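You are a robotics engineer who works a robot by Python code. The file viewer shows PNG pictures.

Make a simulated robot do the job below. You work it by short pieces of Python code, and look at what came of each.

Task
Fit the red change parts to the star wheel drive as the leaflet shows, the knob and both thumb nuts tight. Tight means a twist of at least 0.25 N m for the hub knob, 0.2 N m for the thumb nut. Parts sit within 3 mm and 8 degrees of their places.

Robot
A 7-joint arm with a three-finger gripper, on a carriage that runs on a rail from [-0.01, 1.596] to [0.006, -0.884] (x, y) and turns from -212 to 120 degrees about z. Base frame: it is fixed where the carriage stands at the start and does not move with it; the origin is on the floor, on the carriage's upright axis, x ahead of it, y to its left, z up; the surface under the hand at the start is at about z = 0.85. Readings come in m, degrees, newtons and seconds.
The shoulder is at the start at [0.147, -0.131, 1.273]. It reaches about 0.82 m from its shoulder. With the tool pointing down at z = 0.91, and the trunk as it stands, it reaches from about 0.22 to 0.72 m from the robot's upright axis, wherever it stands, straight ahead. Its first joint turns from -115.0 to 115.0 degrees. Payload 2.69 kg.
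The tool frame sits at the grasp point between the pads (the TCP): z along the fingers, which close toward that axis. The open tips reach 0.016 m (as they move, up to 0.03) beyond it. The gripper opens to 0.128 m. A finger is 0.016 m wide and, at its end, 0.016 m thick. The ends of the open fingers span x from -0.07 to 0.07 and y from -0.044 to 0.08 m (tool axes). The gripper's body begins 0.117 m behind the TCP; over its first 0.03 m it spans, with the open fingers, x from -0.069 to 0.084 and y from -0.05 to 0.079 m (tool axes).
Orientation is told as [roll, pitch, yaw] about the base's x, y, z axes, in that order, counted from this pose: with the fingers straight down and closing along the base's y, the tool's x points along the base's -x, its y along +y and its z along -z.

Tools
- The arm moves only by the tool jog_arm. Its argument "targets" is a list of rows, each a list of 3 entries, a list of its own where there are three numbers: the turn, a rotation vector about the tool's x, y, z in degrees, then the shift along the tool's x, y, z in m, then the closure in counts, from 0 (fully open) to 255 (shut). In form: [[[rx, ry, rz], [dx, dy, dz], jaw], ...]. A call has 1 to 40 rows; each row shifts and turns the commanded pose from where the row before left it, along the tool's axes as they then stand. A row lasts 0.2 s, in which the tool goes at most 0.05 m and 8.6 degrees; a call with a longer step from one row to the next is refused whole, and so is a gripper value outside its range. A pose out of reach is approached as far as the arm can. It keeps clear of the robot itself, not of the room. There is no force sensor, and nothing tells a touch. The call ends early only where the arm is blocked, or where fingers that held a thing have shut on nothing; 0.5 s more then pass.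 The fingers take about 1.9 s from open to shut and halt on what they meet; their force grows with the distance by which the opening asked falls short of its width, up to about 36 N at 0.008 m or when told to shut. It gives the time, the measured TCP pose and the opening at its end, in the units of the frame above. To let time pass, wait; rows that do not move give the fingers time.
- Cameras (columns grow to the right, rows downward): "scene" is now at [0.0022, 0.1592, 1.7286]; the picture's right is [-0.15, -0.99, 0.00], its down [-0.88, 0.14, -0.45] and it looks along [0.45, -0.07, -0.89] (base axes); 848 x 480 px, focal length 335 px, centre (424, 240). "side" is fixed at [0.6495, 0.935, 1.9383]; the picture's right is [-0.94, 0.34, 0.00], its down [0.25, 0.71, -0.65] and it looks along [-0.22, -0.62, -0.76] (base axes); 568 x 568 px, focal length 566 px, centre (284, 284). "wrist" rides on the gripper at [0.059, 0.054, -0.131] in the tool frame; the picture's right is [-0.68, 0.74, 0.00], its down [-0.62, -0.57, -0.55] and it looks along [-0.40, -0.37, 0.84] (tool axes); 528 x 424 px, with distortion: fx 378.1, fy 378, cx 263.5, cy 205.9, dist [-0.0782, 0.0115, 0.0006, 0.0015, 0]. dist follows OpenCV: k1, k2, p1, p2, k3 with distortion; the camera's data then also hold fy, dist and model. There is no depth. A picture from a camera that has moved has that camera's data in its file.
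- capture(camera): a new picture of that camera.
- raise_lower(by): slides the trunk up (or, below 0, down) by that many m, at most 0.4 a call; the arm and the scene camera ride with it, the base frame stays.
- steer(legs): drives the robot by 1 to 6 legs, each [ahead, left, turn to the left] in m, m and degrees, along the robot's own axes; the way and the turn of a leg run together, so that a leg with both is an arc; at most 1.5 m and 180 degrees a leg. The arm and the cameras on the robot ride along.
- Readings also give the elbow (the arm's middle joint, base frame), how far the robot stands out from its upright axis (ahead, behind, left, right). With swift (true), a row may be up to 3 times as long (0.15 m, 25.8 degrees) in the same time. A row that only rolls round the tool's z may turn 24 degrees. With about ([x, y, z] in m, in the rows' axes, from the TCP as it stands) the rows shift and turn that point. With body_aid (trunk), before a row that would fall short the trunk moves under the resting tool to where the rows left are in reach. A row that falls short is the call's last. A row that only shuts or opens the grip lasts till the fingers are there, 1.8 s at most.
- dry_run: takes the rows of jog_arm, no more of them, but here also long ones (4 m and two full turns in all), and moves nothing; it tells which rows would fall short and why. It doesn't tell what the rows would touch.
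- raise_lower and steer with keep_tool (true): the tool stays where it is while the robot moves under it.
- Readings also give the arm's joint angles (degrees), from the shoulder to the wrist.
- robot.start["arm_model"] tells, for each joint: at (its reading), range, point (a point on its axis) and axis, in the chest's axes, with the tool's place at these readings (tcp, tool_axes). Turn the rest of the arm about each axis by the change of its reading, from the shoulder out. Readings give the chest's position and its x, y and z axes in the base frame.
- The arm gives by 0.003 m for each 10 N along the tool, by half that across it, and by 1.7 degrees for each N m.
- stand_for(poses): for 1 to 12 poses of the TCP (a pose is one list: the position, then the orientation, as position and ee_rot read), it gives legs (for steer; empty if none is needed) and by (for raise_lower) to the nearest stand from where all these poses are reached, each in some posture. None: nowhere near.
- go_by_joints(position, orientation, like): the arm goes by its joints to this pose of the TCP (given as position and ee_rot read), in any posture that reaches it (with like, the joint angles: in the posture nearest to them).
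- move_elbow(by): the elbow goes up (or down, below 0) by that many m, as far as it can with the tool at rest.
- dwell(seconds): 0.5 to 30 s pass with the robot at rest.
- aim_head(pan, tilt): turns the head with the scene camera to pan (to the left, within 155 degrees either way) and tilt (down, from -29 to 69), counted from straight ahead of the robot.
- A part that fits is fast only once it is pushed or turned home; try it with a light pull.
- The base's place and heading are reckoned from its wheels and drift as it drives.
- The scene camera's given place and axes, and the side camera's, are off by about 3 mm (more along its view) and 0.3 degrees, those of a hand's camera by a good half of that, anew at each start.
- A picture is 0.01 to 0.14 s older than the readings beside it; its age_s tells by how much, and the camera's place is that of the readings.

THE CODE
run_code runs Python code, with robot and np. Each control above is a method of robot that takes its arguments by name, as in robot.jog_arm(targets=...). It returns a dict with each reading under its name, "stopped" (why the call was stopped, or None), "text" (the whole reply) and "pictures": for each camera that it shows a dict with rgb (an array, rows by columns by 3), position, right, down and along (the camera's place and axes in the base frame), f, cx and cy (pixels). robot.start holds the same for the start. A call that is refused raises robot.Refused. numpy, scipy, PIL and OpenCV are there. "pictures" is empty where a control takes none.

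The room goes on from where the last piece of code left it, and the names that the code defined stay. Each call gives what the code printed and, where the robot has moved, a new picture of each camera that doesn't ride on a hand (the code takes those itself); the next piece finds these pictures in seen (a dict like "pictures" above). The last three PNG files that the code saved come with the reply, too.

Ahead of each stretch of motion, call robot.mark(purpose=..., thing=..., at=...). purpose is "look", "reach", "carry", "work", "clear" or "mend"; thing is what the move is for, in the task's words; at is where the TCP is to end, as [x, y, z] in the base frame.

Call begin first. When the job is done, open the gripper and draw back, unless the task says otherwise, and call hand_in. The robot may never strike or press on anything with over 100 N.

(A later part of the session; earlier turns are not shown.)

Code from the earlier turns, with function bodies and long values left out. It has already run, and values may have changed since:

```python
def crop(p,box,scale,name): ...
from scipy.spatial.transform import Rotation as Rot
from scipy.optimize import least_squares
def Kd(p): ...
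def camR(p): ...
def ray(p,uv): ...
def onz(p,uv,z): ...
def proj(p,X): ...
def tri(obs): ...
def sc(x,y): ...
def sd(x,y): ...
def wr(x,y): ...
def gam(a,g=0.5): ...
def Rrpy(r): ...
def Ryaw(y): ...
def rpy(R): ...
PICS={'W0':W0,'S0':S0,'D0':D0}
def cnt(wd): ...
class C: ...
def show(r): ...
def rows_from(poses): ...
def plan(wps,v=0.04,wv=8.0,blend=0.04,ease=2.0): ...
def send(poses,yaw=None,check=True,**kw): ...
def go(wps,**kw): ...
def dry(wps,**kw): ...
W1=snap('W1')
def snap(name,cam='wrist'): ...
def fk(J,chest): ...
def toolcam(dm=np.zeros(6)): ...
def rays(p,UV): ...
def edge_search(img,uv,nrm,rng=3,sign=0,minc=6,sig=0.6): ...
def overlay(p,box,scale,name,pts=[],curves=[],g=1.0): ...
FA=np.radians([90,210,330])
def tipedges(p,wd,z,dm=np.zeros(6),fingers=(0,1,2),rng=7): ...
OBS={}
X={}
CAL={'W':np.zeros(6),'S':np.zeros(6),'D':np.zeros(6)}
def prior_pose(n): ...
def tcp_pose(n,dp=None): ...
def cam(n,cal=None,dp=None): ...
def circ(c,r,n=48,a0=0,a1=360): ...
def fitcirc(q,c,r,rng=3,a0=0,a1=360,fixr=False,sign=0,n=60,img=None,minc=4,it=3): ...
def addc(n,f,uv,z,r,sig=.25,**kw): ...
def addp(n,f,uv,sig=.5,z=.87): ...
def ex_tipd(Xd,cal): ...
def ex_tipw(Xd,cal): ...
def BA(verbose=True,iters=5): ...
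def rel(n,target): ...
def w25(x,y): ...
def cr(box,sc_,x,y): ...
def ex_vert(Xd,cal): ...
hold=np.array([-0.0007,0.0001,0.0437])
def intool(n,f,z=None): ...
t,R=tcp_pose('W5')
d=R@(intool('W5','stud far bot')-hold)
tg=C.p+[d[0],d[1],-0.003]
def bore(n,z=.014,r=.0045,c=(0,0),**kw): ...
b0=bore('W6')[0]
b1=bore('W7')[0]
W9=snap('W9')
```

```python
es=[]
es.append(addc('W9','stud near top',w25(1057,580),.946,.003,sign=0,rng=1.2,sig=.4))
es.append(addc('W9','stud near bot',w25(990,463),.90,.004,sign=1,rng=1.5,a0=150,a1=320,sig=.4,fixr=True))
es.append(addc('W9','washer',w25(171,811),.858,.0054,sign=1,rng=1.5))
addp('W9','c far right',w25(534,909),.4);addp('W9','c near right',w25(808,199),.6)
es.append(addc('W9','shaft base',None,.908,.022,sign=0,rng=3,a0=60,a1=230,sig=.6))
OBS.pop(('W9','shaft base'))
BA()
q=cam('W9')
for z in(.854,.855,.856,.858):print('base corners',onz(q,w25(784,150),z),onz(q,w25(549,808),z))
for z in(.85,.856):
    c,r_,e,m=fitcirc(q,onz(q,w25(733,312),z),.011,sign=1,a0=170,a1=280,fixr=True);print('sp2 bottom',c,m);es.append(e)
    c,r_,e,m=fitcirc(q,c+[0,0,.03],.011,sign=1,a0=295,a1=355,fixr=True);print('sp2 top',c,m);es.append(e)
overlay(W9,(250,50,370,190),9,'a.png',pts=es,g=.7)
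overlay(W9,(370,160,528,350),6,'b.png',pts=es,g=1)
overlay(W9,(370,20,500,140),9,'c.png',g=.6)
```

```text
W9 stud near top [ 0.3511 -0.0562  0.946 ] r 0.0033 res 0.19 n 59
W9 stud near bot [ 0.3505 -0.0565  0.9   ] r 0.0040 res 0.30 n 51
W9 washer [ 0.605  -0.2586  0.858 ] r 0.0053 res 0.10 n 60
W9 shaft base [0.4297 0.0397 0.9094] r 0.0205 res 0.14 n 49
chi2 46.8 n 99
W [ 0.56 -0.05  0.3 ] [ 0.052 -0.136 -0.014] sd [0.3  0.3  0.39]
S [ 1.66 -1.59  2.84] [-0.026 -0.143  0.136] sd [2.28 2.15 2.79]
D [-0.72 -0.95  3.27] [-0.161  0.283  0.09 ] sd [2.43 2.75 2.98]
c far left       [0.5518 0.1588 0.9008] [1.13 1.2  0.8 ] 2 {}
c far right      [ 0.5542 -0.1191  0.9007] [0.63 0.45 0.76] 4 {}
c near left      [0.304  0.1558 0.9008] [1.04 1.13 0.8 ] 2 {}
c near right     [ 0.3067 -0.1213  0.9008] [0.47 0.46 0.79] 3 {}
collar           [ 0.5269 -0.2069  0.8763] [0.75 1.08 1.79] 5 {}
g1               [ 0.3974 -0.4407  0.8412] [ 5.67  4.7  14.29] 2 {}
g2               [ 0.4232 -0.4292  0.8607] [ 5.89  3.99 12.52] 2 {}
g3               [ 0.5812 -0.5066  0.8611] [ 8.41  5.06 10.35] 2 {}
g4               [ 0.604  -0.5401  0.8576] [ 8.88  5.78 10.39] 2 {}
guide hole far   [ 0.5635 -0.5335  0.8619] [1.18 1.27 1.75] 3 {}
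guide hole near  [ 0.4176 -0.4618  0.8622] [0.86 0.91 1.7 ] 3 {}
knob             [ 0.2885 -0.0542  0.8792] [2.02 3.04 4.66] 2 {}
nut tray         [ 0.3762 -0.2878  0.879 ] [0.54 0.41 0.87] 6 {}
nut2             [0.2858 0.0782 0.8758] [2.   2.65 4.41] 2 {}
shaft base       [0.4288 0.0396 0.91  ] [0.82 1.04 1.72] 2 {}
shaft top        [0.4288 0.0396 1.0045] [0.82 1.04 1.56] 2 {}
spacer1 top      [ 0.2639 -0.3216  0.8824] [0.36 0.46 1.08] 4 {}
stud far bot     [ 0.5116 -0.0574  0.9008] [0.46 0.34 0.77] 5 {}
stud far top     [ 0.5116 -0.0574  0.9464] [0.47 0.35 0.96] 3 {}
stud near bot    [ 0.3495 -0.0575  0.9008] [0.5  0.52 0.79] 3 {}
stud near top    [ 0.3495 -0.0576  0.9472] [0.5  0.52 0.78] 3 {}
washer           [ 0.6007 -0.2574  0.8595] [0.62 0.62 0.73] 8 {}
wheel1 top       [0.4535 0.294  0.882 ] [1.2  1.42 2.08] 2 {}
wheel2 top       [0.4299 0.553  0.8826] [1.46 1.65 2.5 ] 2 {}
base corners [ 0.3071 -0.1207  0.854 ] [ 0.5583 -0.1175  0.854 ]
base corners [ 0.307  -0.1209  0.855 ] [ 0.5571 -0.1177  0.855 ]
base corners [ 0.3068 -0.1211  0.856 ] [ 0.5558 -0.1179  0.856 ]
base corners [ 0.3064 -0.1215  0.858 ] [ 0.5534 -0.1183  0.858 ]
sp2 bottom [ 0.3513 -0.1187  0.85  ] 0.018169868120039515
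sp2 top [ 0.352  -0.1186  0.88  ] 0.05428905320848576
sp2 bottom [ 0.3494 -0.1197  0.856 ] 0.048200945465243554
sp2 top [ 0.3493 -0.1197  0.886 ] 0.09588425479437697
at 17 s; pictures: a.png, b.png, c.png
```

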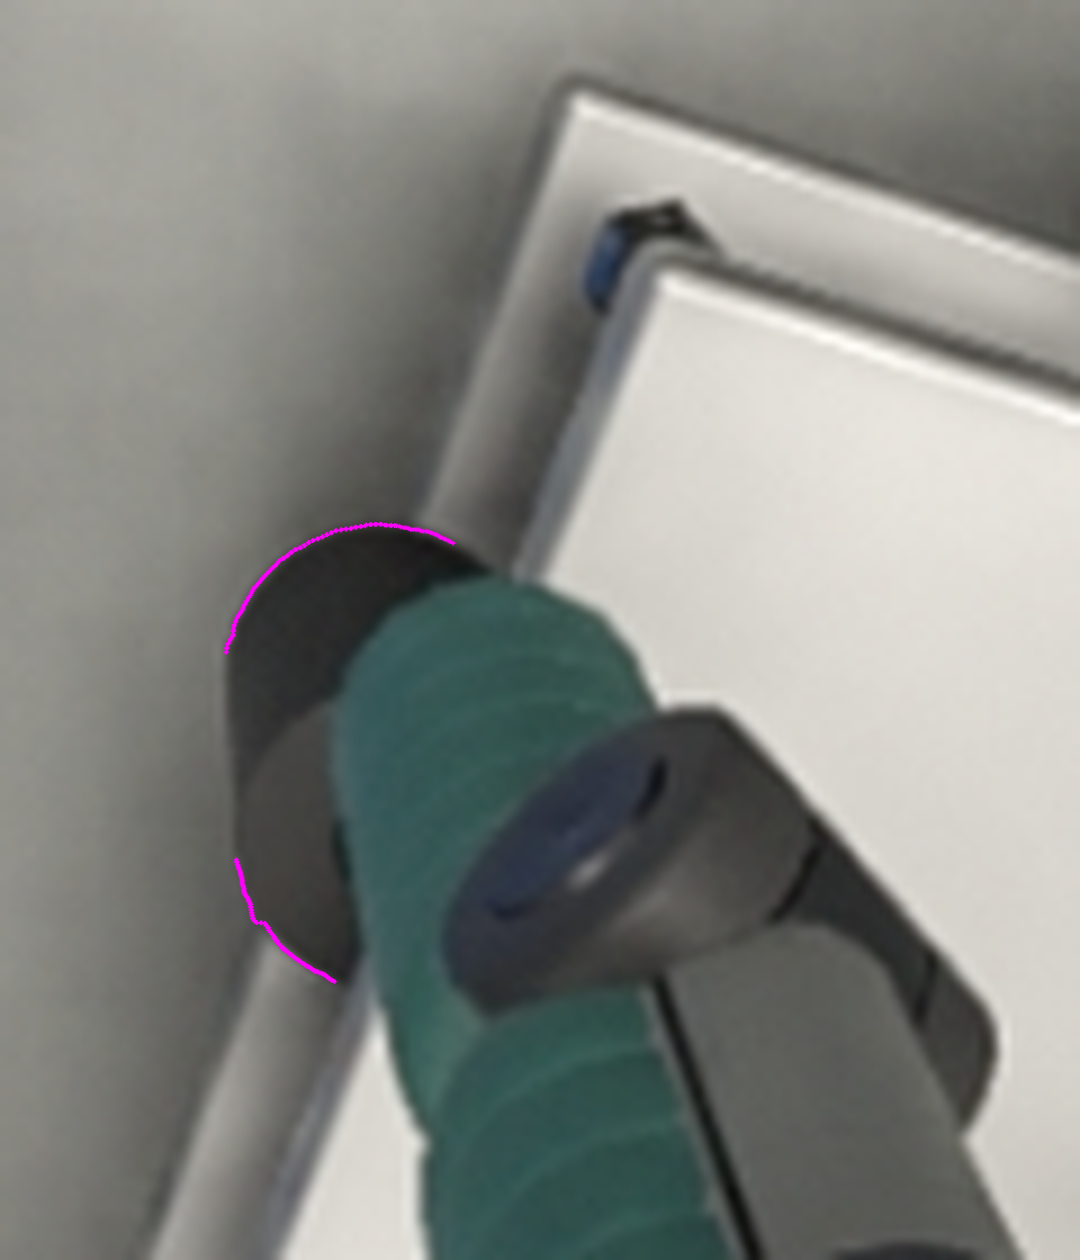

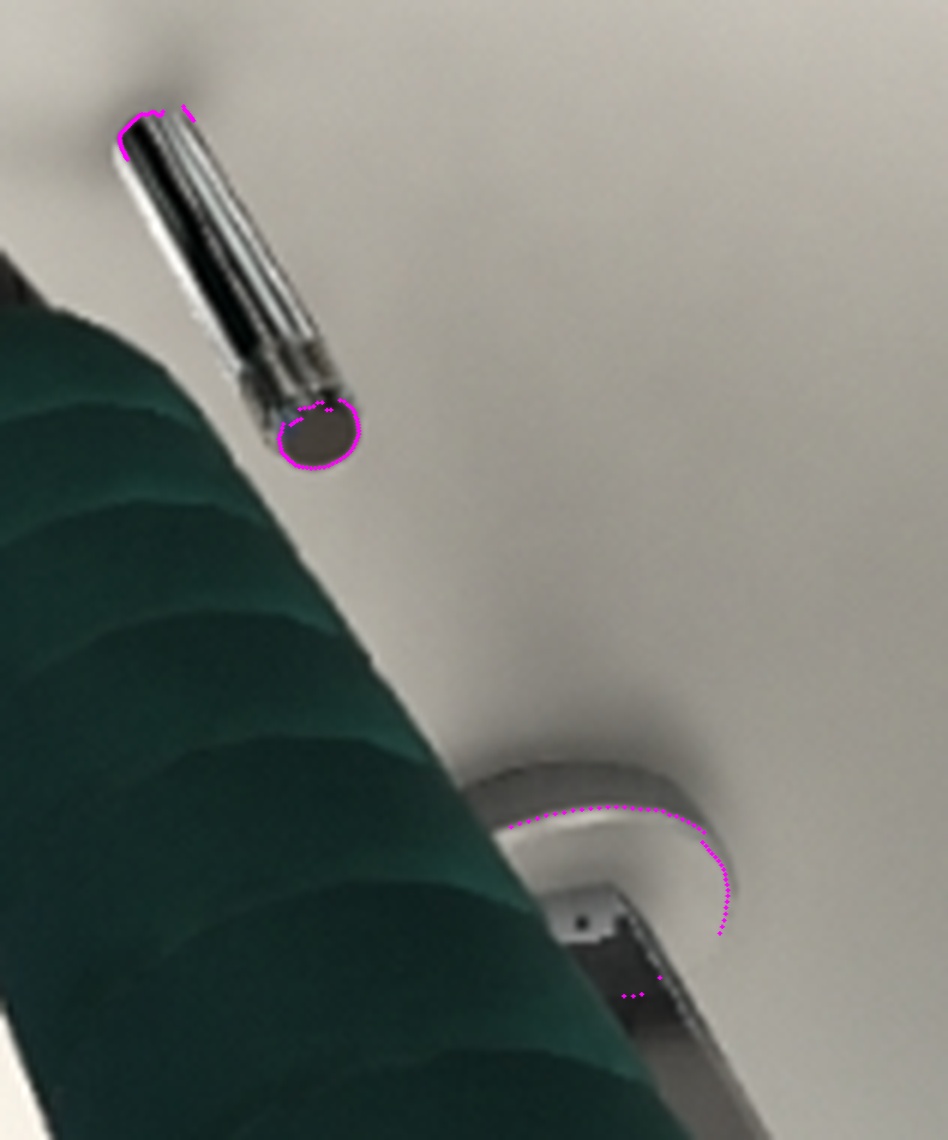

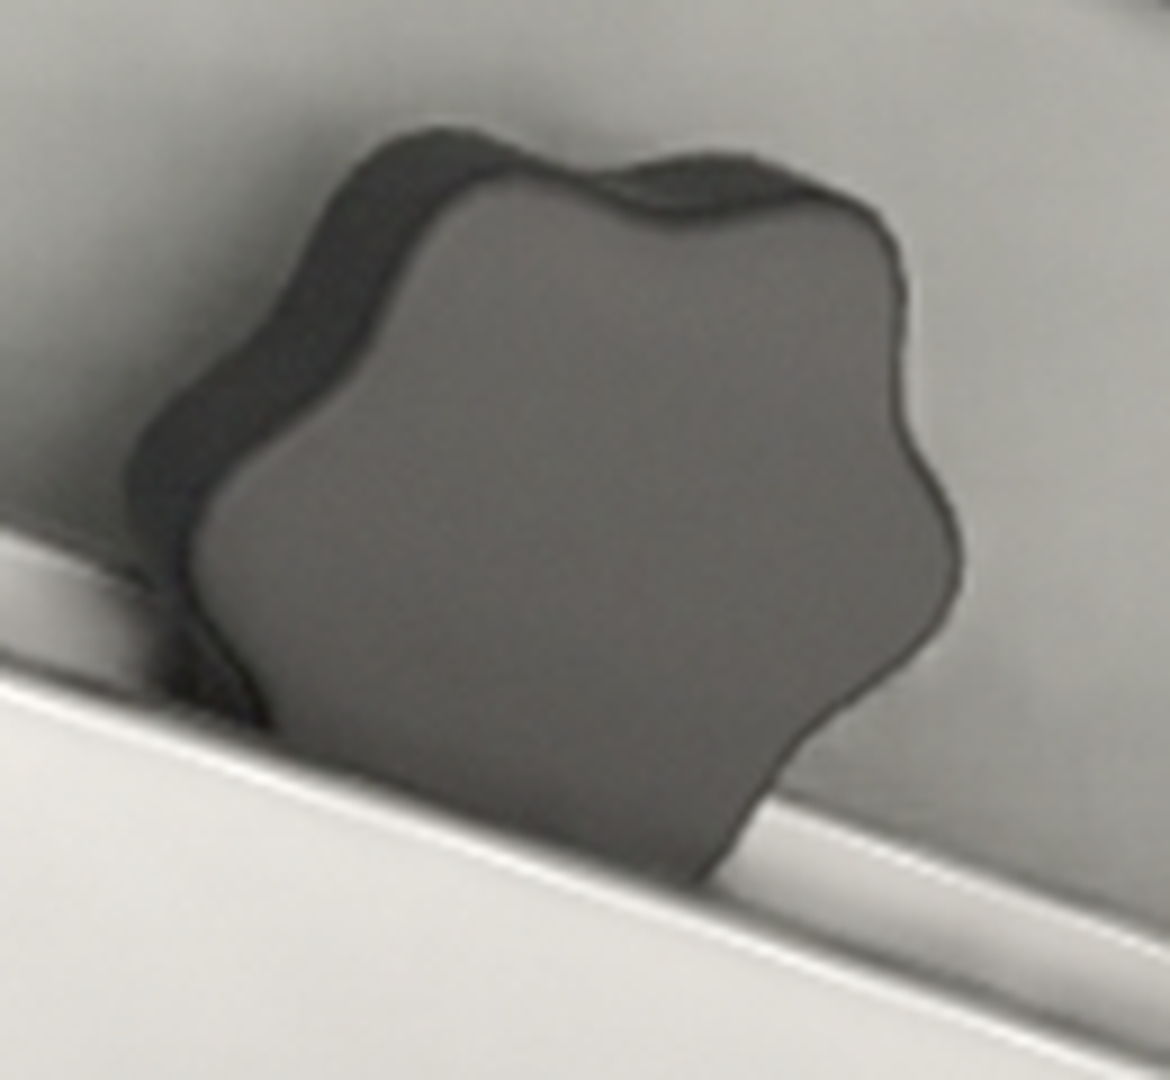

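```python
tc=toolcam(CAL['W'])
def fpos(k,rad,tan,z): return np.array([rad*np.cos(FA[k])-tan*np.sin(FA[k]),rad*np.sin(FA[k])+tan*np.cos(FA[k]),z])
for wd,uL,uR in((.044,(340,322),(658,262)),(.128,(66,297),(912,100)),(.0207,(405,343),(600,308))):
    f=lambda x:np.r_[proj(tc,fpos(2,wd/2+.008+x[0],x[1],x[2]))[0]-wr(*uL),proj(tc,fpos(0,wd/2+.008+x[0],-x[1],x[2]))[0]-wr(*uR)]
    z=least_squares(f,[.008,.01,0]);print(wd,'knuckle e,h,z',z.x,z.fun.round(1))
def tipfit(n,wd,z0=.024,fingers=(0,1,2),rng=4):
    E=tipedges(PICS[n],wd,z0,CAL['W'],fingers,rng);tc=toolcam(CAL['W']);RR={k:rays(tc,e) for k,e in E.items()}
    f=lambda x:np.concatenate([np.linalg.norm(np.cross(fpos(k,x[0],0,x[1])-o,v),axis=1)-.008 for k,(o,v) in RR.items()])*1e3
    z=least_squares(f,[wd/2+.008,z0],loss='cauchy',f_scale=.15,x_scale=1e-3);print(n,'opening',2*(z.x[0]-.008).round(4),'tip',(z.x[1]+.005).round(4),np.median(abs(z.fun)).round(2));return z.x
tipfit('W1',.128,.011);tipfit('W2',.044,.025);tipfit('W9',.032,.024);tipfit('W4',.0207,.023,(0,2))
q=cam('W9');b=(250,50)
for z in(.891,.893,.895):print('deck lower edge',onz(q,cr(b,9,515,572),z),onz(q,cr(b,9,262,1230),z))
print('deck top flat',onz(q,cr(b,9,548,578),.9008),onz(q,cr(b,9,295,1230),.9008))
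print('foot edge top',onz(q,cr(b,9,432,510),.856),'bottom',onz(q,cr(b,9,415,510),.851))
print('tray',onz(q,w25(517,335),.858),onz(q,w25(585,50),.858))
crop(gam(W1['rgb'],.6),(370,20,528,190),7,'a.png');crop(gam(W9['rgb'],.7),(240,90,380,280),6,'b.png')
D9=snap('D9','side');crop(gam(D9['rgb'],.7),(220,130,300,240),10,'c.png')
```

```text
0.044 knuckle e,h,z [ 0.0079  0.0104 -0.0134] [ 0.3  1.5 -0.3 -1.5]
0.128 knuckle e,h,z [ 0.0068  0.0106 -0.0263] [-0.4 -1.7  0.3  1.5]
0.0207 knuckle e,h,z [ 0.0078  0.0116 -0.0164] [ 0.2  1.1 -0.2 -1.1]
W1 opening 0.1282 tip 0.016 0.12
W2 opening 0.0444 tip 0.0302 0.07
W9 opening 0.0322 tip 0.0298 0.1
W4 opening 0.02 tip 0.0292 0.06
deck lower edge [ 0.3286 -0.1204  0.891 ] [ 0.3774 -0.1201  0.891 ]
deck lower edge [ 0.328  -0.1209  0.893 ] [ 0.3763 -0.1206  0.893 ]
deck lower edge [ 0.3274 -0.1213  0.895 ] [ 0.3752 -0.121   0.895 ]
deck top flat [ 0.3253 -0.1206  0.9008] [ 0.3713 -0.1203  0.9008]
foot edge top [ 0.3368 -0.12    0.856 ] bottom [ 0.3387 -0.1203  0.851 ]
tray [ 0.3717 -0.1713  0.858 ] [ 0.2993 -0.1724  0.858 ]
at 17 s; pictures: a.png, b.png, c.png
```

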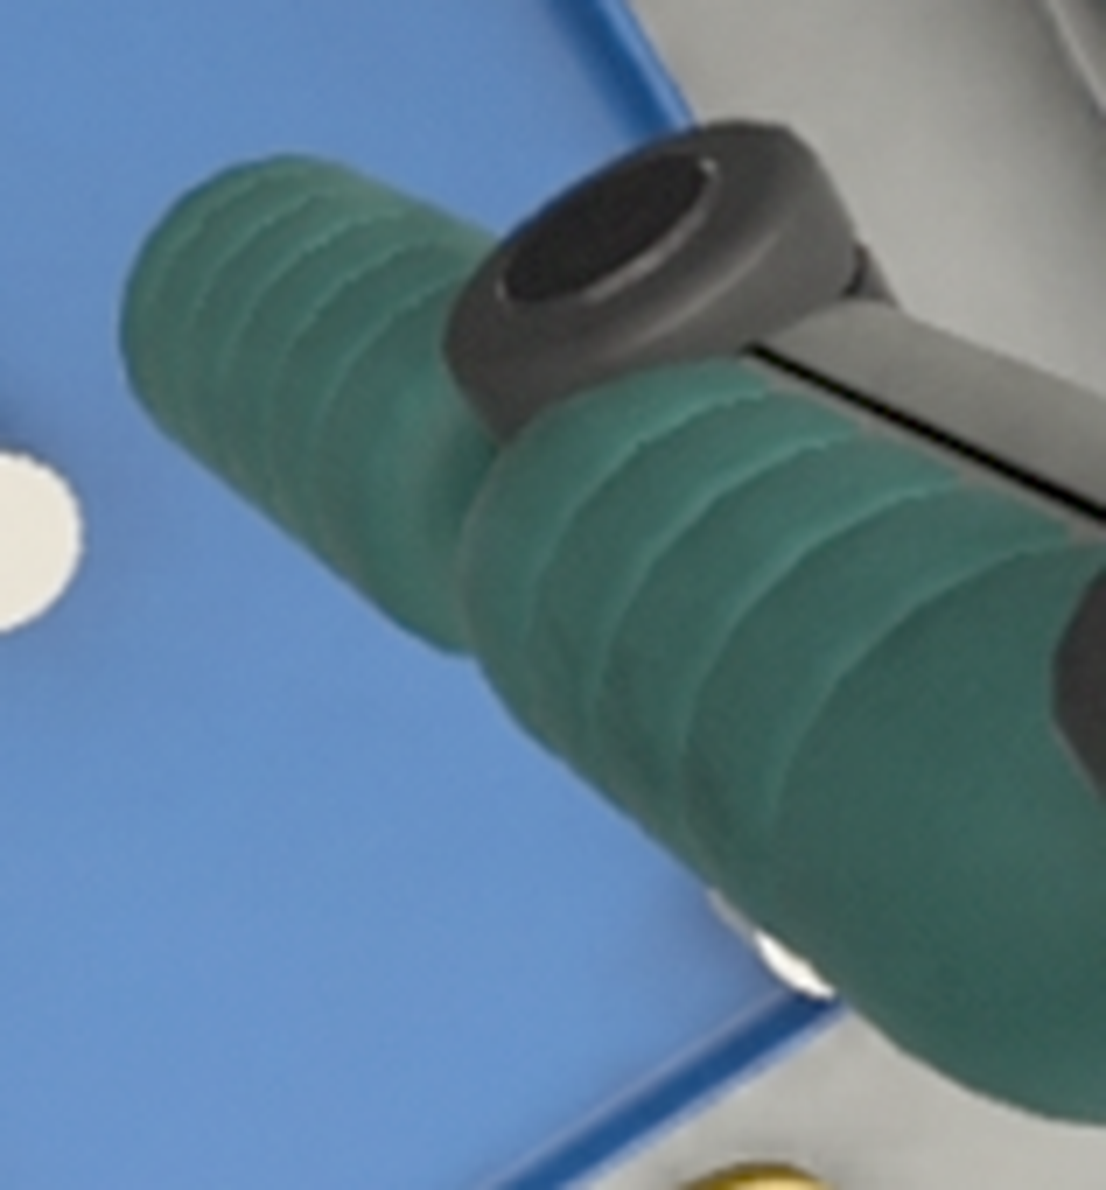

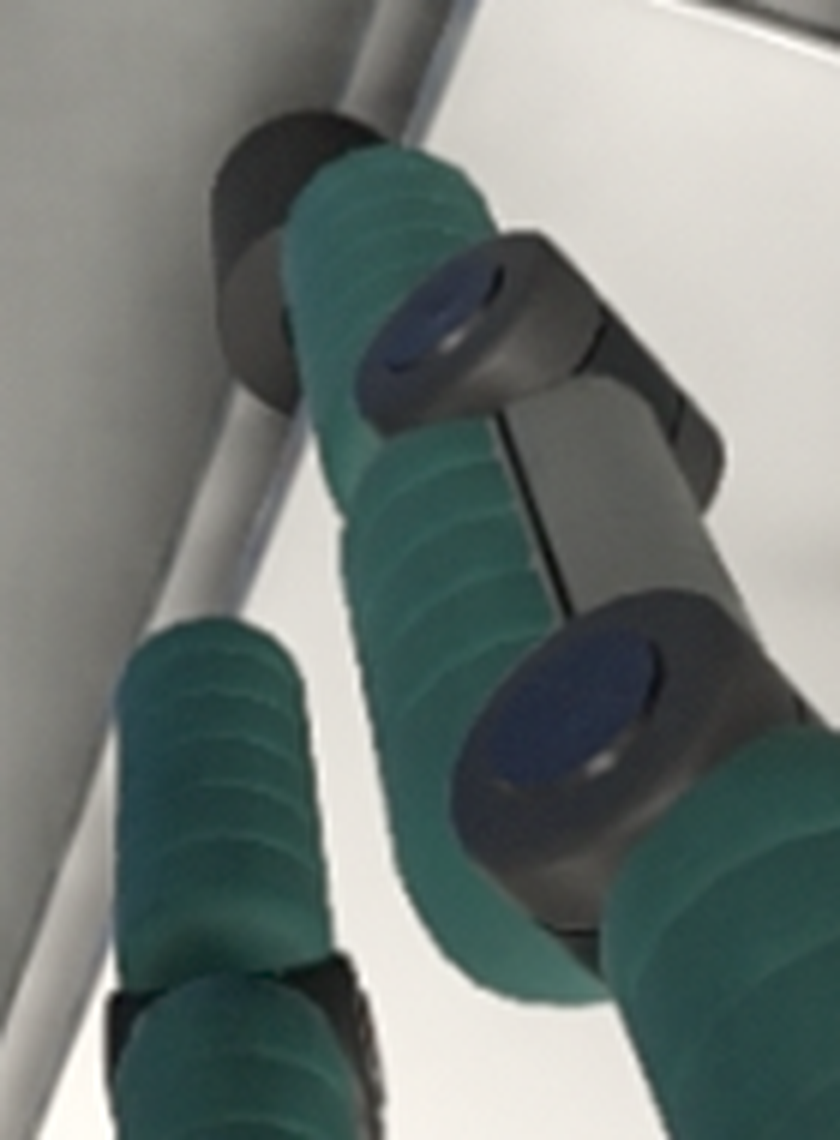

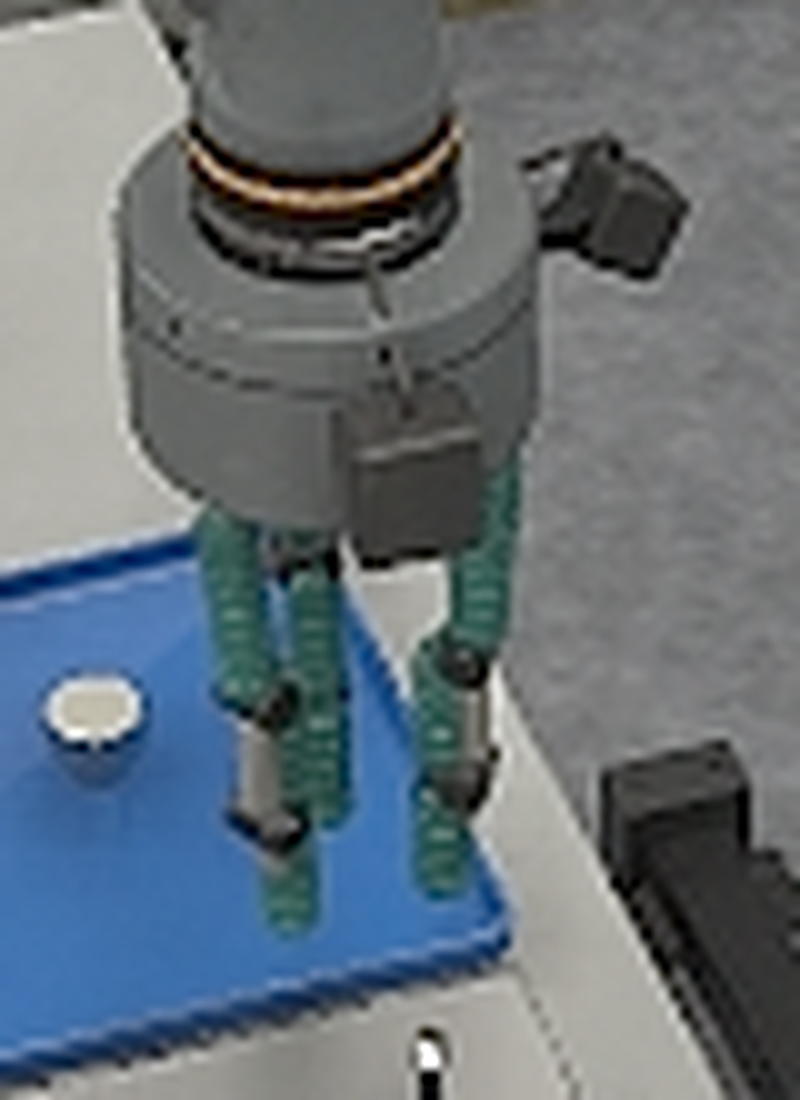

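```python
def tipz(wd): return np.interp(wd,[.0,.02,.032,.044,.06,.08,.1,.128],[.0265,.029,.0298,.0302,.0298,.0278,.024,.016])
def fingercloud(wd):
    P=[];r0=wd/2+.008;zt=tipz(wd);an=np.linspace(0,2*np.pi,24,endpoint=False)
    for k in range(3):
        for s_,rr in [(0,.004),(.0003,.0055),(.0012,.0068),(.0025,.0077)]+[(x,.008) for x in np.arange(.004,.04,.001)]+[(x,.0095) for x in np.arange(.045,.085,.003)]:
            P+=[fpos(k,r0+rr*np.cos(a),rr*np.sin(a),zt-s_) for a in an]
        for h in(-.0105,0,.0105): P+=[fpos(k,r0+.008+.007*np.cos(a),h,zt-.043+.007*np.sin(a)) for a in an]
        for h in(-.0045,.0045): P+=[fpos(k,r0+.0105,h,zt-x) for x in np.arange(.022,.085,.002)]
    return np.array(P)
def boxd(P,lo,hi):
    d=np.maximum(np.array(lo)-P,P-np.array(hi));return (np.linalg.norm(np.maximum(d,0),axis=1)+np.minimum(d.max(1),0)).min()
def clear2(t,R,wd):
    P=t+fingercloud(wd)@R.T
    sp=P[P[:,2]<.886];ds=np.linalg.norm(sp[:,:2]-SP2[:2],axis=1)-.011 if len(sp) else np.array([1.])
    return dict(deck=round(boxd(P,[.306,-.1209,.893],[.556,.16,.9008])*1e3,1),foot=round(boxd(P,[.306,-.1209,.85],[.556,.16,.856])*1e3,1),table=round((P[:,2].min()-.851)*1e3,1),tray=round(boxd(P,[.28,-.37,.85],[.556,-.1715,.861])*1e3,1),spacer=round(ds.min()*1e3,1),at=sp[ds.argmin()] if len(sp) else None)
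SP2=np.array([0.3494,-0.1197,0.886])
for th in(20,23,26):
    Rp=Rot.from_euler('x',th,degrees=True).as_matrix()@Ryaw(-60)
    pair=(fpos(0,.0219,0,.0296)+fpos(2,.0219,0,.0296))/2
    zt=.8535+.0395*np.sin(np.radians(th))
    t=np.array([SP2[0],-0.1225,zt])-Rp@pair
    print(th,t,clear2(t,Rp,.033),clear2(t+[0,.0015,0],Rp,.028))
th=23;Rp=Rot.from_euler('x',th,degrees=True).as_matrix()@Ryaw(-60)
TG2=np.array([SP2[0],-0.1225,.8535+.0395*np.sin(np.radians(th))])-Rp@pair
pre=TG2-Rp[:,2]*0.022+[0,-.002,0];pre0=TG2-Rp[:,2]*0.05+[0,-.002,0]
wps=[(pre0,rpy(Rp),cnt(.032)),(pre,rpy(Rp),cnt(.032))]
ps,y=plan(wps,blend=.01)
print(rpy(Rp),[min(v for k,v in clear2(a,b_,.033).items() if k!='at') for a,b_,_ in ps])
print(robot.dry_run(targets=rows_from(ps+[(TG2,Rp,190)]))['text'])
```

```text
20 [ 0.3494 -0.1429  0.8911] {'deck': np.float64(0.1), 'foot': np.float64(10.7), 'table': np.float64(2.1), 'tray': np.float64(4.7), 'spacer': np.float64(2.5), 'at': array([ 0.3629, -0.1206,  0.8717])} {'deck': np.float64(0.2), 'foot': np.float64(10.4), 'table': np.float64(3.2), 'tray': np.float64(8.6), 'spacer': np.float64(0.3), 'at': array([ 0.3607, -0.1204,  0.8716])}
23 [ 0.3494 -0.1441  0.8919] {'deck': np.float64(0.5), 'foot': np.float64(12.3), 'table': np.float64(2.0), 'tray': np.float64(4.8), 'spacer': np.float64(2.5), 'at': array([ 0.3629, -0.1209,  0.8737])} {'deck': np.float64(0.3), 'foot': np.float64(12.1), 'table': np.float64(3.2), 'tray': np.float64(8.6), 'spacer': np.float64(0.4), 'at': array([ 0.3607, -0.1206,  0.8735])}
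26 [ 0.3494 -0.1453  0.8926] {'deck': np.float64(1.8), 'foot': np.float64(14.0), 'table': np.float64(1.9), 'tray': np.float64(4.9), 'spacer': np.float64(2.6), 'at': array([ 0.3629, -0.1211,  0.8757])} {'deck': np.float64(1.5), 'foot': np.float64(13.6), 'table': np.float64(3.3), 'tray': np.float64(8.7), 'spacer': np.float64(0.4), 'at': array([ 0.3607, -0.1209,  0.8754])}
[ 11.9825  19.7784 -57.9036] [np.float64(29.2), np.float64(28.4), np.float64(27.4), np.float64(26.2), np.float64(25.1), np.float64(23.9), np.float64(22.9), np.float64(21.9), np.float64(21.0), np.float64(20.2), np.float64(19.7), np.float64(19.5), np.float64(19.4), np.float64(19.5), np.float64(19.3), np.float64(18.2), np.float64(8.0), np.float64(4.8)]
every row is in reach
at 17 s; pictures: scene, side
```

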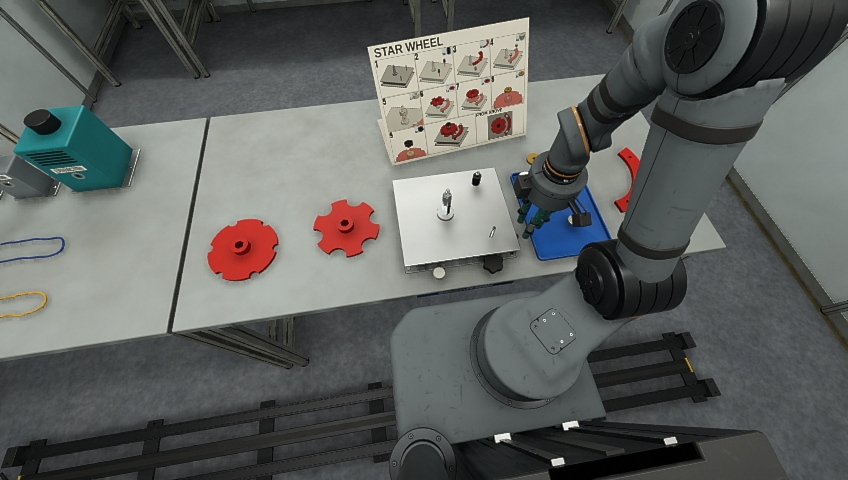

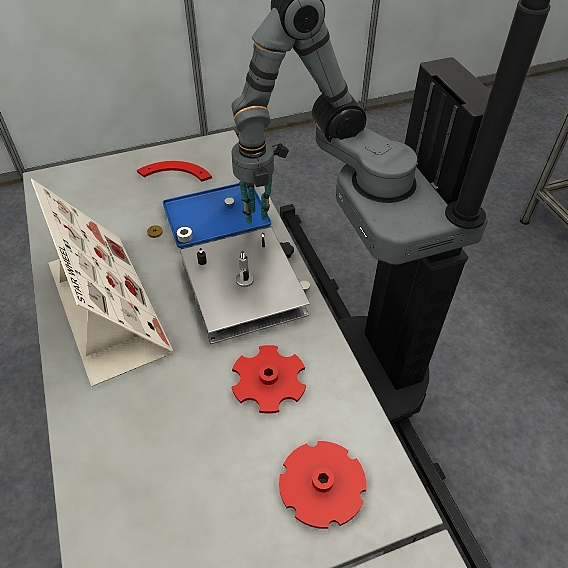

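```python
th=27;Rp=Rot.from_euler('x',th,degrees=True).as_matrix()@Ryaw(-60)
TG2=np.array([SP2[0],-0.1225,.8535+.0395*np.sin(np.radians(th))])-Rp@pair
pre=TG2-Rp[:,2]*0.02+[0,-.003,0];pre0=TG2-Rp[:,2]*0.045+[0,-.003,0]
ps,y=plan([(pre0,rpy(Rp)+[0,0,10],cnt(.032)),(pre,rpy(Rp),cnt(.032))],blend=.01,v=.015)
print(min(min(v for k,v in clear2(a,b_,.033).items() if k!='at') for a,b_,_ in ps))
robot.mark(purpose='reach',thing='second spacer',at=TG2.tolist())
r=send(ps,y)
W10=snap('W10');crop(gam(W10['rgb'],.7),(0,0,528,424),2.5,'a.png')
```

```text
6.7
t 21.1 stop None pos [0.3499, -0.1592, 0.9113] rot [14.1, 23.1, -57.3] w 0.0321 J [81.8, -56.0, 40.1, 127.2, 36.0, 39.7, -19.4] chest 1.1832
   cmd [ 0.3494 -0.1578  0.9107] [ 14.29  23.15 -57.06] 191
at 21 s; pictures: scene, side, a.png
```

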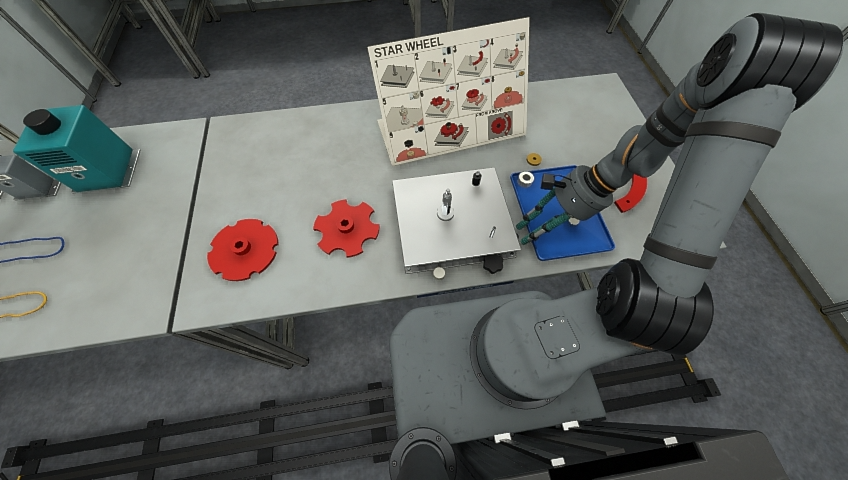

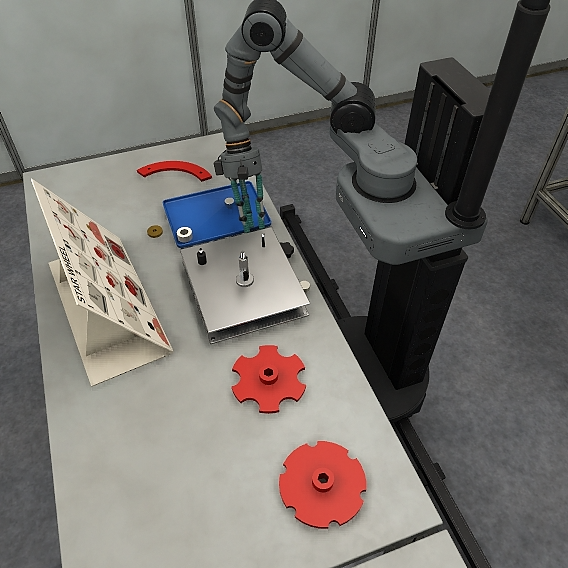

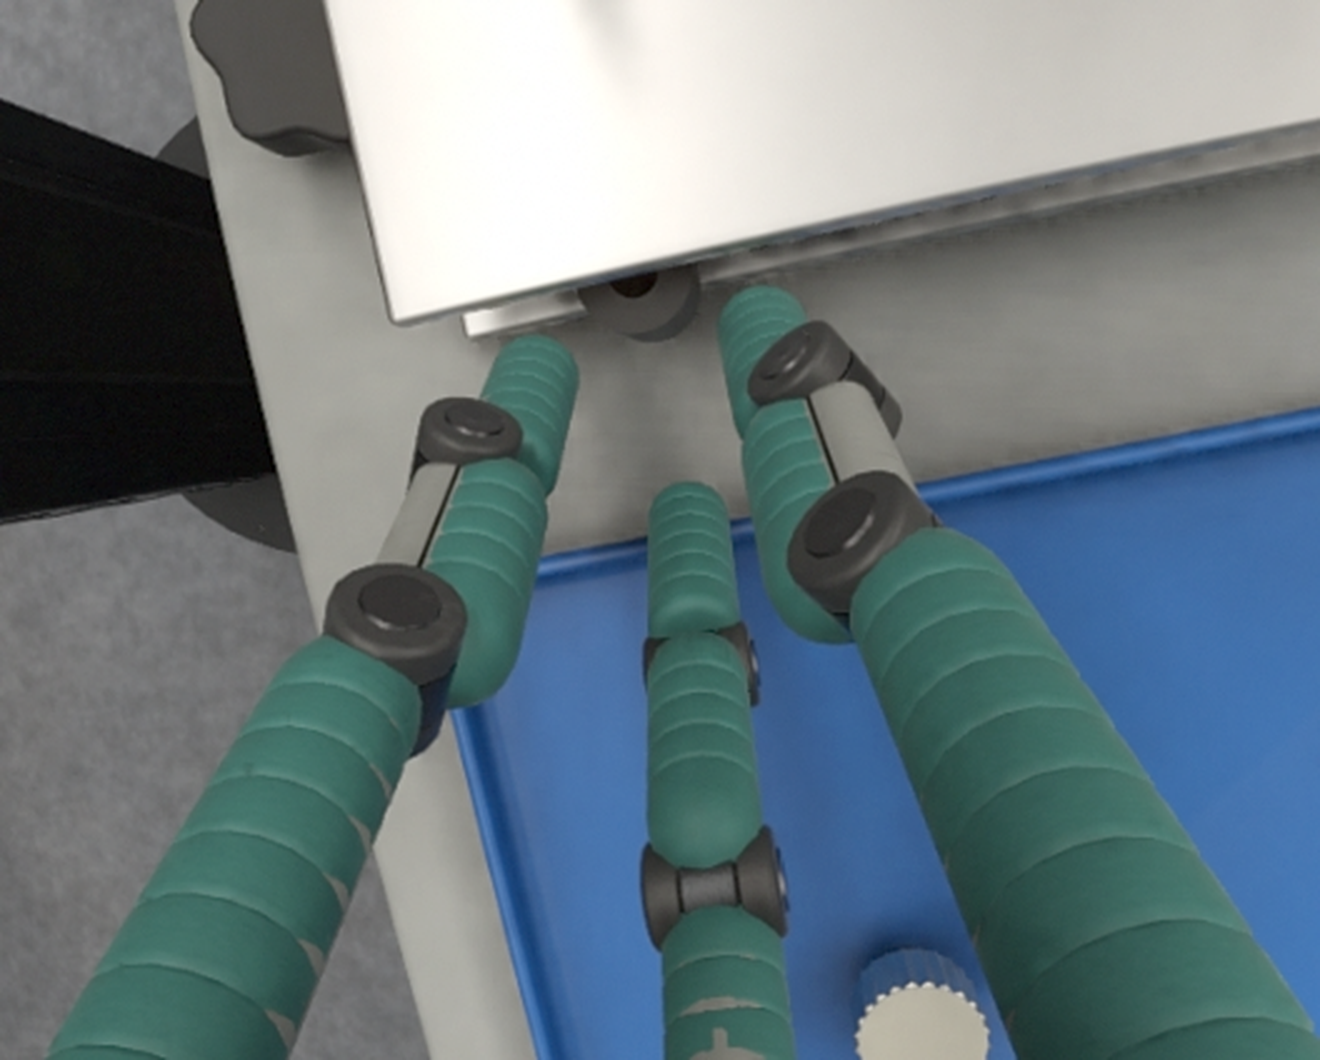

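```python
es=[]
addp('W10','c near right',w25(395,320),.6)
es.append(addc('W10','nut tray',None,.879,.0135,sign=-1,a0=5,a1=175,sig=.5))
X['sp2 top']=SP2.copy()
es.append(addc('W10','sp2 top',None,.886,.0045,sign=1,a0=170,a1=370,sig=.3,fixr=True))
es.append(addc('W9','sp2 top',None,.886,.011,sign=1,a0=295,a1=355,sig=.6,fixr=True)*0)
X['foot nr']=np.array([.3068,-.1211,.856]);addp('W9','foot nr',cr((250,50),9,575,95),.7);addp('W10','foot nr',w25(470,334),.7)
BA(['sp2 top','foot nr','c near right','stud near top','stud far top','nut tray','spacer1 top'])
q=cam('W10')
for z in(.851,.856):
    c,r_,e,m=fitcirc(q,np.r_[X['sp2 top'][:2],z],.011,sign=1,a0=240,a1=350,fixr=True);print('bottom',c,m)
es.append(e)
print('deck edge',onz(q,w25(560,290),.893),onz(q,w25(760,248),.893))
print(tcp_pose('W10')[0],C.p)
overlay(W10,(140,80,340,170),7,'a.png',pts=es,g=.7)
```

```text
W10 nut tray [ 0.377  -0.2874  0.879 ] r 0.0136 res 0.26 n 53
W10 sp2 top [ 0.3492 -0.1211  0.886 ] r 0.0045 res 0.09 n 49
W9 sp2 top [ 0.3493 -0.1197  0.886 ] r 0.0110 res 0.10 n 60
chi2 52.0 n 105
W [ 0.68 -0.07  0.37] [ 0.073 -0.147 -0.012] sd [0.29 0.29 0.39]
S [ 1.61 -1.6   2.66] [-0.031 -0.153  0.13 ] sd [2.28 2.14 2.79]
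D [-0.61 -0.72  3.66] [-0.158  0.259  0.076] sd [2.4  2.72 2.96]
c near right     [ 0.3069 -0.1216  0.9004] [0.36 0.36 0.73] 4 {}
foot nr          [ 0.3072 -0.1212  0.856 ] [0.43 0.48 1.57] 2 {}
nut tray         [ 0.3766 -0.288   0.8782] [0.38 0.36 0.68] 7 {}
sp2 top          [ 0.3488 -0.1208  0.8874] [0.33 0.39 1.23] 2 {}
spacer1 top      [ 0.2639 -0.3218  0.8818] [0.34 0.44 1.03] 4 {}
stud far top     [ 0.5118 -0.0576  0.9461] [0.44 0.33 0.93] 3 {}
stud near top    [ 0.3497 -0.0579  0.9468] [0.43 0.48 0.75] 3 {}
bottom [ 0.3484 -0.1204  0.851 ] 0.09584474616950434
bottom [ 0.3488 -0.1207  0.856 ] 0.09743320550824233
deck edge [ 0.3358 -0.1217  0.893 ] [ 0.3723 -0.122   0.893 ]
[ 0.3494 -0.1588  0.9117] [ 0.3494 -0.1578  0.9107]
at 21 s; pictures: a.png
```

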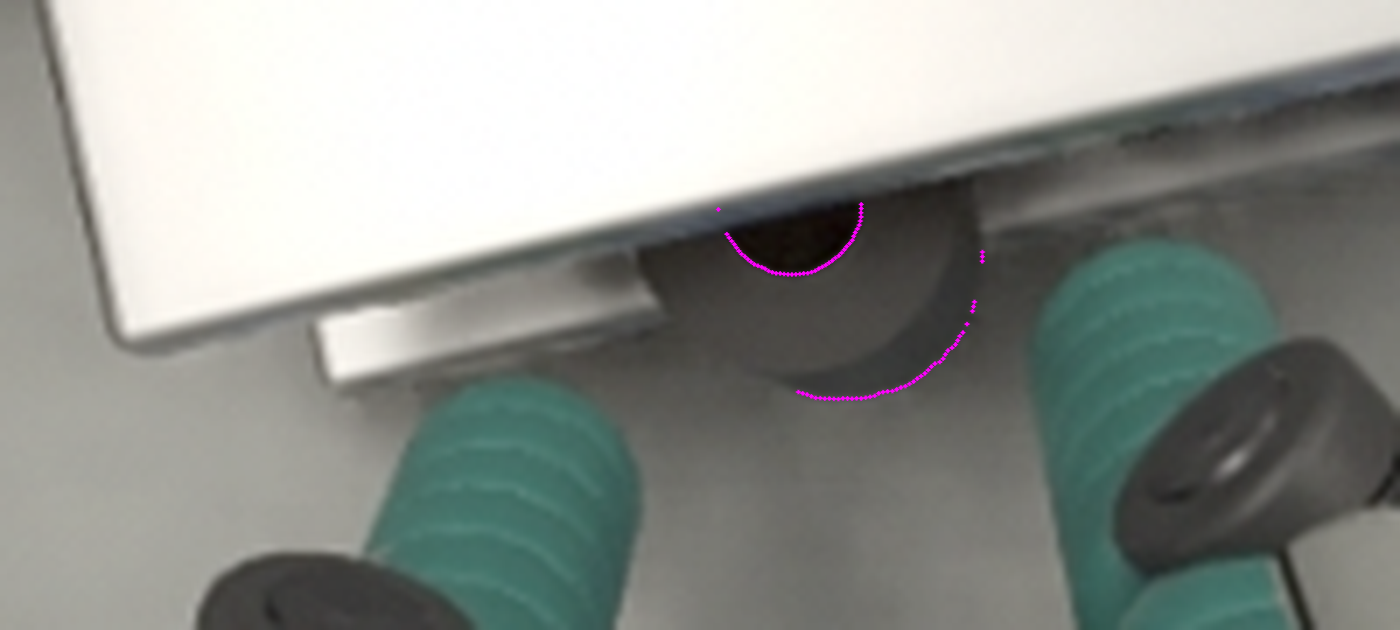

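```python
tg=TG2+[-.0005,-.0002,-.0005]
ps,y=plan([(tg+[0,-.001,0]-Rp[:,2]*.003,rpy(Rp),cnt(.032)),(tg,rpy(Rp),cnt(.032))],v=.008,blend=.003,ease=1.5)
ps+=[(tg+[0,.0012,0],Rp,cnt(.0285)),(tg+[0,.0012,0],Rp,cnt(.022))]
r=send(ps,y)
W11=snap('W11');crop(gam(W11['rgb'],.7),(140,60,400,280),5,'a.png')
```

```text
t 23.0 stop None pos [0.3495, -0.1447, 0.8921] rot [14.1, 23.2, -57.1] w 0.0266 J [82.7, -59.4, 43.7, 127.5, 43.3, 36.5, -23.3] chest 1.1832
   cmd [ 0.3489 -0.1447  0.8923] [ 14.29  23.15 -57.06] 211
at 23 s; pictures: scene, side, a.png
```

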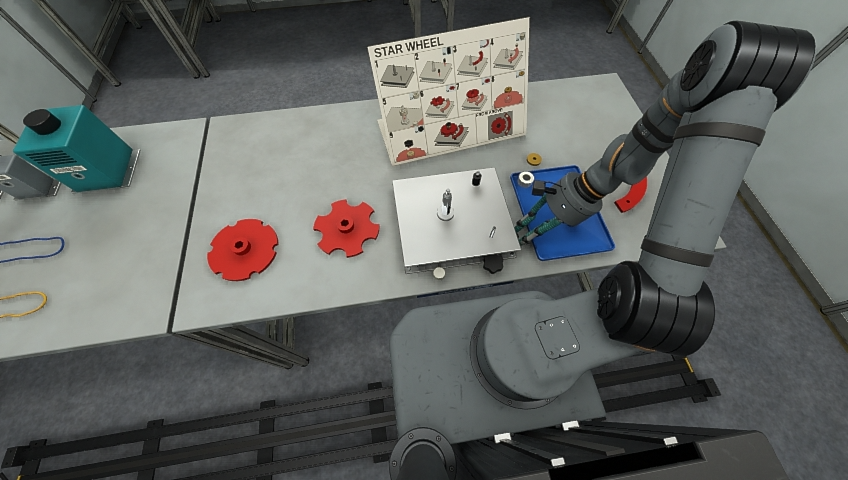

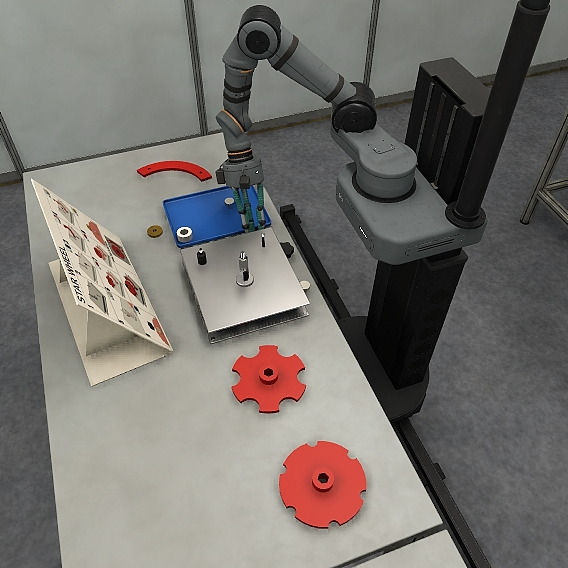

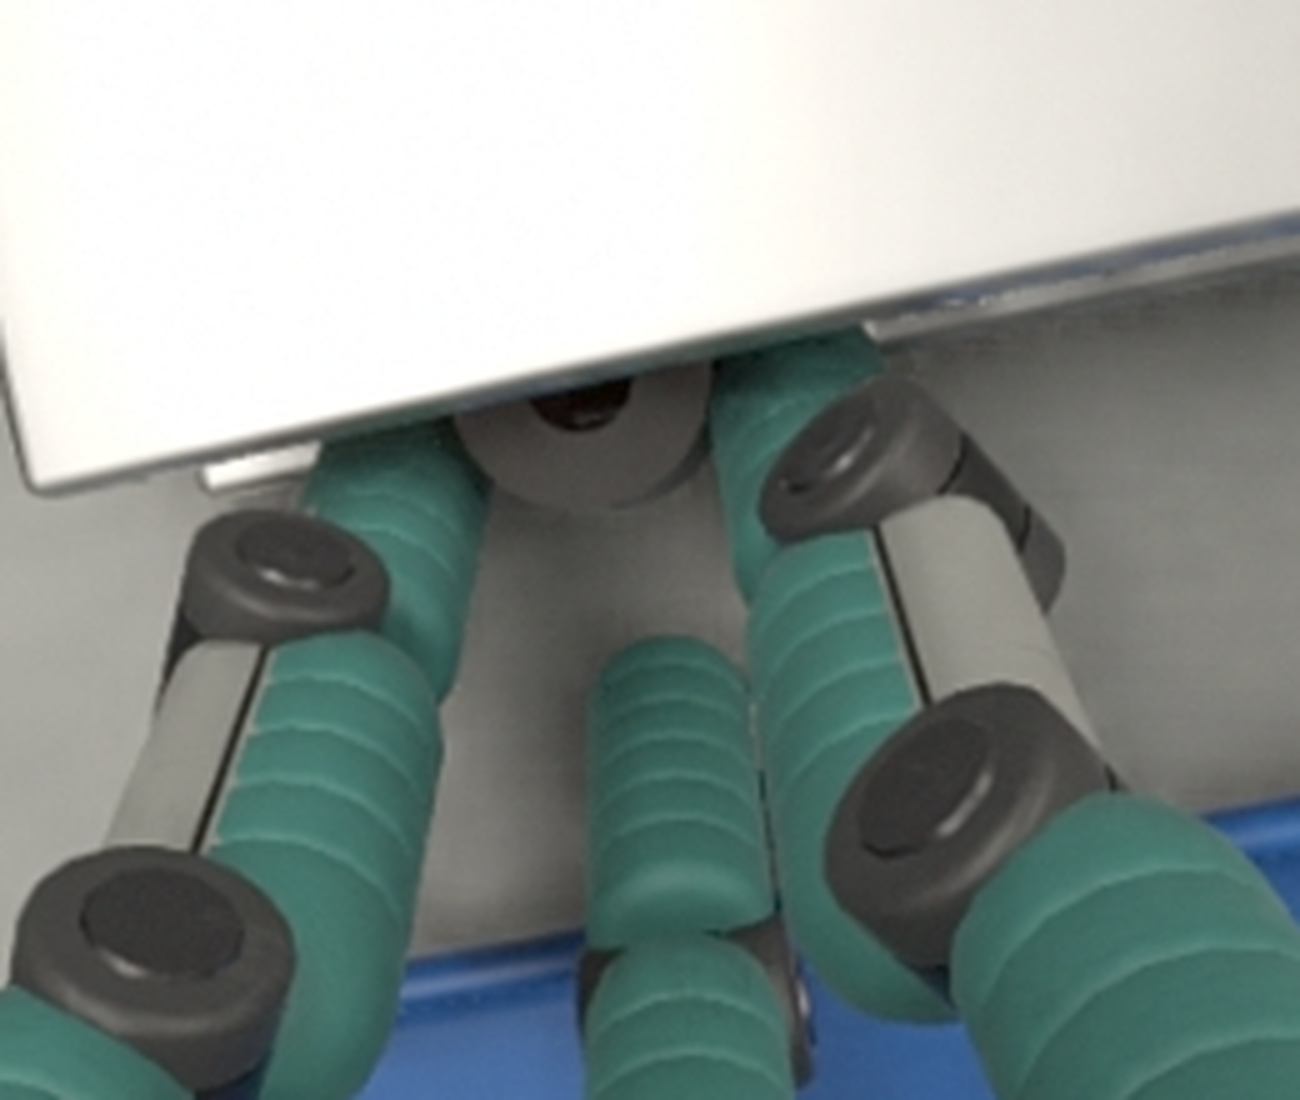

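```python
q=cam('W11');t,R=tcp_pose('W11');print(t)
c,r_,e,m=fitcirc(q,X['sp2 top'],.0045,sign=1,a0=200,a1=350,fixr=True);print('top',c,m)
b=(140,60)
print('deck',onz(q,cr(b,5,300,447),.893),onz(q,cr(b,5,880,318),.893))
for z in(.855,.858,.861):print('tray',onz(q,cr(b,5,420,952),z),onz(cam('W10'),w25(600,544),z),onz(cam('W9'),w25(530,280),z))
print('tray corner',tri([(cam('W2'),wr(571,405)),(cam('W1'),wr(522,175)),(cam('W0'),wr(522,127)),(cam('D0'),sd(718,188))]))
print('tray corner',tri([(cam('W4'),w25(313,322)),(cam('W5'),wr(222,283)),(cam('W8'),wr(168,348))]))
def clr(t,R):
    P=t+fingercloud(.0266)@R.T;return round(boxd(P,[.28,-.37,.85],[.556,-.1725,.861])*1e3,1)
for dy,dz,dth in((.007,.003,0),(.0135,.004,0),(.0135,.003,4),(.0145,.003,6),(.0145,.008,0)):
    Q=Rot.from_euler('x',-dth,degrees=True).as_matrix();pc=np.array([.3488,-.1208,.875])
    print(dy,dz,dth,clr(pc+[0,-dy,dz]+Q@(t-pc),Q@R))
```

```text
[ 0.3494 -0.1457  0.8928]
top [ 0.3495 -0.1212  0.8874] 0.09503374039355353
deck [ 0.3266 -0.1225  0.893 ] [ 0.3744 -0.1219  0.893 ]
tray [ 0.318  -0.1731  0.855 ] [ 0.3262 -0.1731  0.855 ] [ 0.3572 -0.172   0.855 ]
tray [ 0.3187 -0.1725  0.858 ] [ 0.3268 -0.1727  0.858 ] [ 0.3561 -0.1719  0.858 ]
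tray [ 0.3195 -0.1719  0.861 ] [ 0.3274 -0.1724  0.861 ] [ 0.3549 -0.1718  0.861 ]
tray corner (array([ 0.2925, -0.3671,  0.866 ]), [array([0.2, 1.8]), array([-0.2, -1.3]), array([0.1, 0.1]), array([-0.1,  0.1])])
tray corner (array([ 0.5488, -0.172 ,  0.8673]), [array([-0.6, -0.4]), array([-0.2, -0.3]), array([1. , 0.8])])
0.007 0.003 0 4.2
0.0135 0.004 0 -0.3
0.0135 0.003 4 -0.2
0.0145 0.003 6 0.5
0.0145 0.008 0 1.9
at 23 s; pictures: none, as the robot has not moved
```

```python
FC=fingercloud(.0266);sp0=np.array([.3495,-.1212,.887])
SPC=(np.vstack([circ(sp0-[0,0,h],.011,24) for h in np.linspace(0,.03,7)]+[circ(sp0,.006,24)])-t)@R
pc=np.array([.3495,-.1212,.875])
def pose_at(dy,dz,dth,dps):
    Q=Rot.from_euler('xz',[-dth,dps],degrees=True).as_matrix();return pc+[0,-dy,dz]+Q@(t-pc),Q@R
def clr(tt,RR):
    P=tt+FC@RR.T;S_=tt+SPC@RR.T;dk=([.306,-.1222,.893],[.556,.16,.9008])
    return np.array([boxd(P,[.28,-.37,.84],[.556,-.1742,.863])-.002,boxd(P,*dk),boxd(S_,*dk)])*1e3
for dth,dps in((0,30),(0,-30),(0,40),(8,25),(12,0),(15,0),(10,-25)):
    print(dth,dps,[clr(*pose_at(.015*f,.003*min(1,2*f),dth*f,dps*f)).round(1).tolist() for f in(.25,.5,.75,1)])
for dth,dps in((0,35),(10,-25),(14,0)):
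    ps=[(*pose_at(.015*f,.003*min(1,2*f),dth*f,dps*f),C.jaw) for f in(.25,.5,.75,1)]+[(*pose_at(.015,.1,0,dps),C.jaw),(*pose_at(-.063,.1,0,dps),C.jaw),(*pose_at(-.063,.05,0,dps),C.jaw)]
    print(robot.dry_run(targets=rows_from(ps))['text'])
```

```text
0 30 [[5.3, 2.9, 4.5], [3.3, 3.3, 3.0], [1.3, 3.8, 3.0], [-0.4, 4.4, 4.3]]
0 -30 [[5.3, 2.8, 4.5], [3.4, 3.1, 3.0], [1.4, 3.7, 3.0], [-0.2, 4.3, 4.3]]
0 40 [[5.5, 1.7, 4.5], [4.1, 1.1, 3.0], [3.0, 0.6, 3.0], [2.7, 0.4, 4.3]]
8 25 [[5.5, 2.7, 4.6], [3.4, 3.0, 3.3], [0.9, 3.4, 3.7], [-0.6, 3.9, 4.7]]
12 0 [[5.4, 4.3, 4.6], [2.8, 6.5, 3.6], [0.1, 9.5, 4.4], [0.4, 12.5, 5.6]]
15 0 [[5.6, 4.1, 4.6], [2.9, 6.2, 3.7], [1.0, 9.0, 4.7], [2.5, 11.9, 6.1]]
10 -25 [[5.6, 2.5, 4.6], [3.6, 2.6, 3.4], [1.3, 2.8, 3.9], [0.3, 3.2, 4.9]]
every row is in reach
every row is in reach
every row is in reach
at 23 s; pictures: scene, side
```

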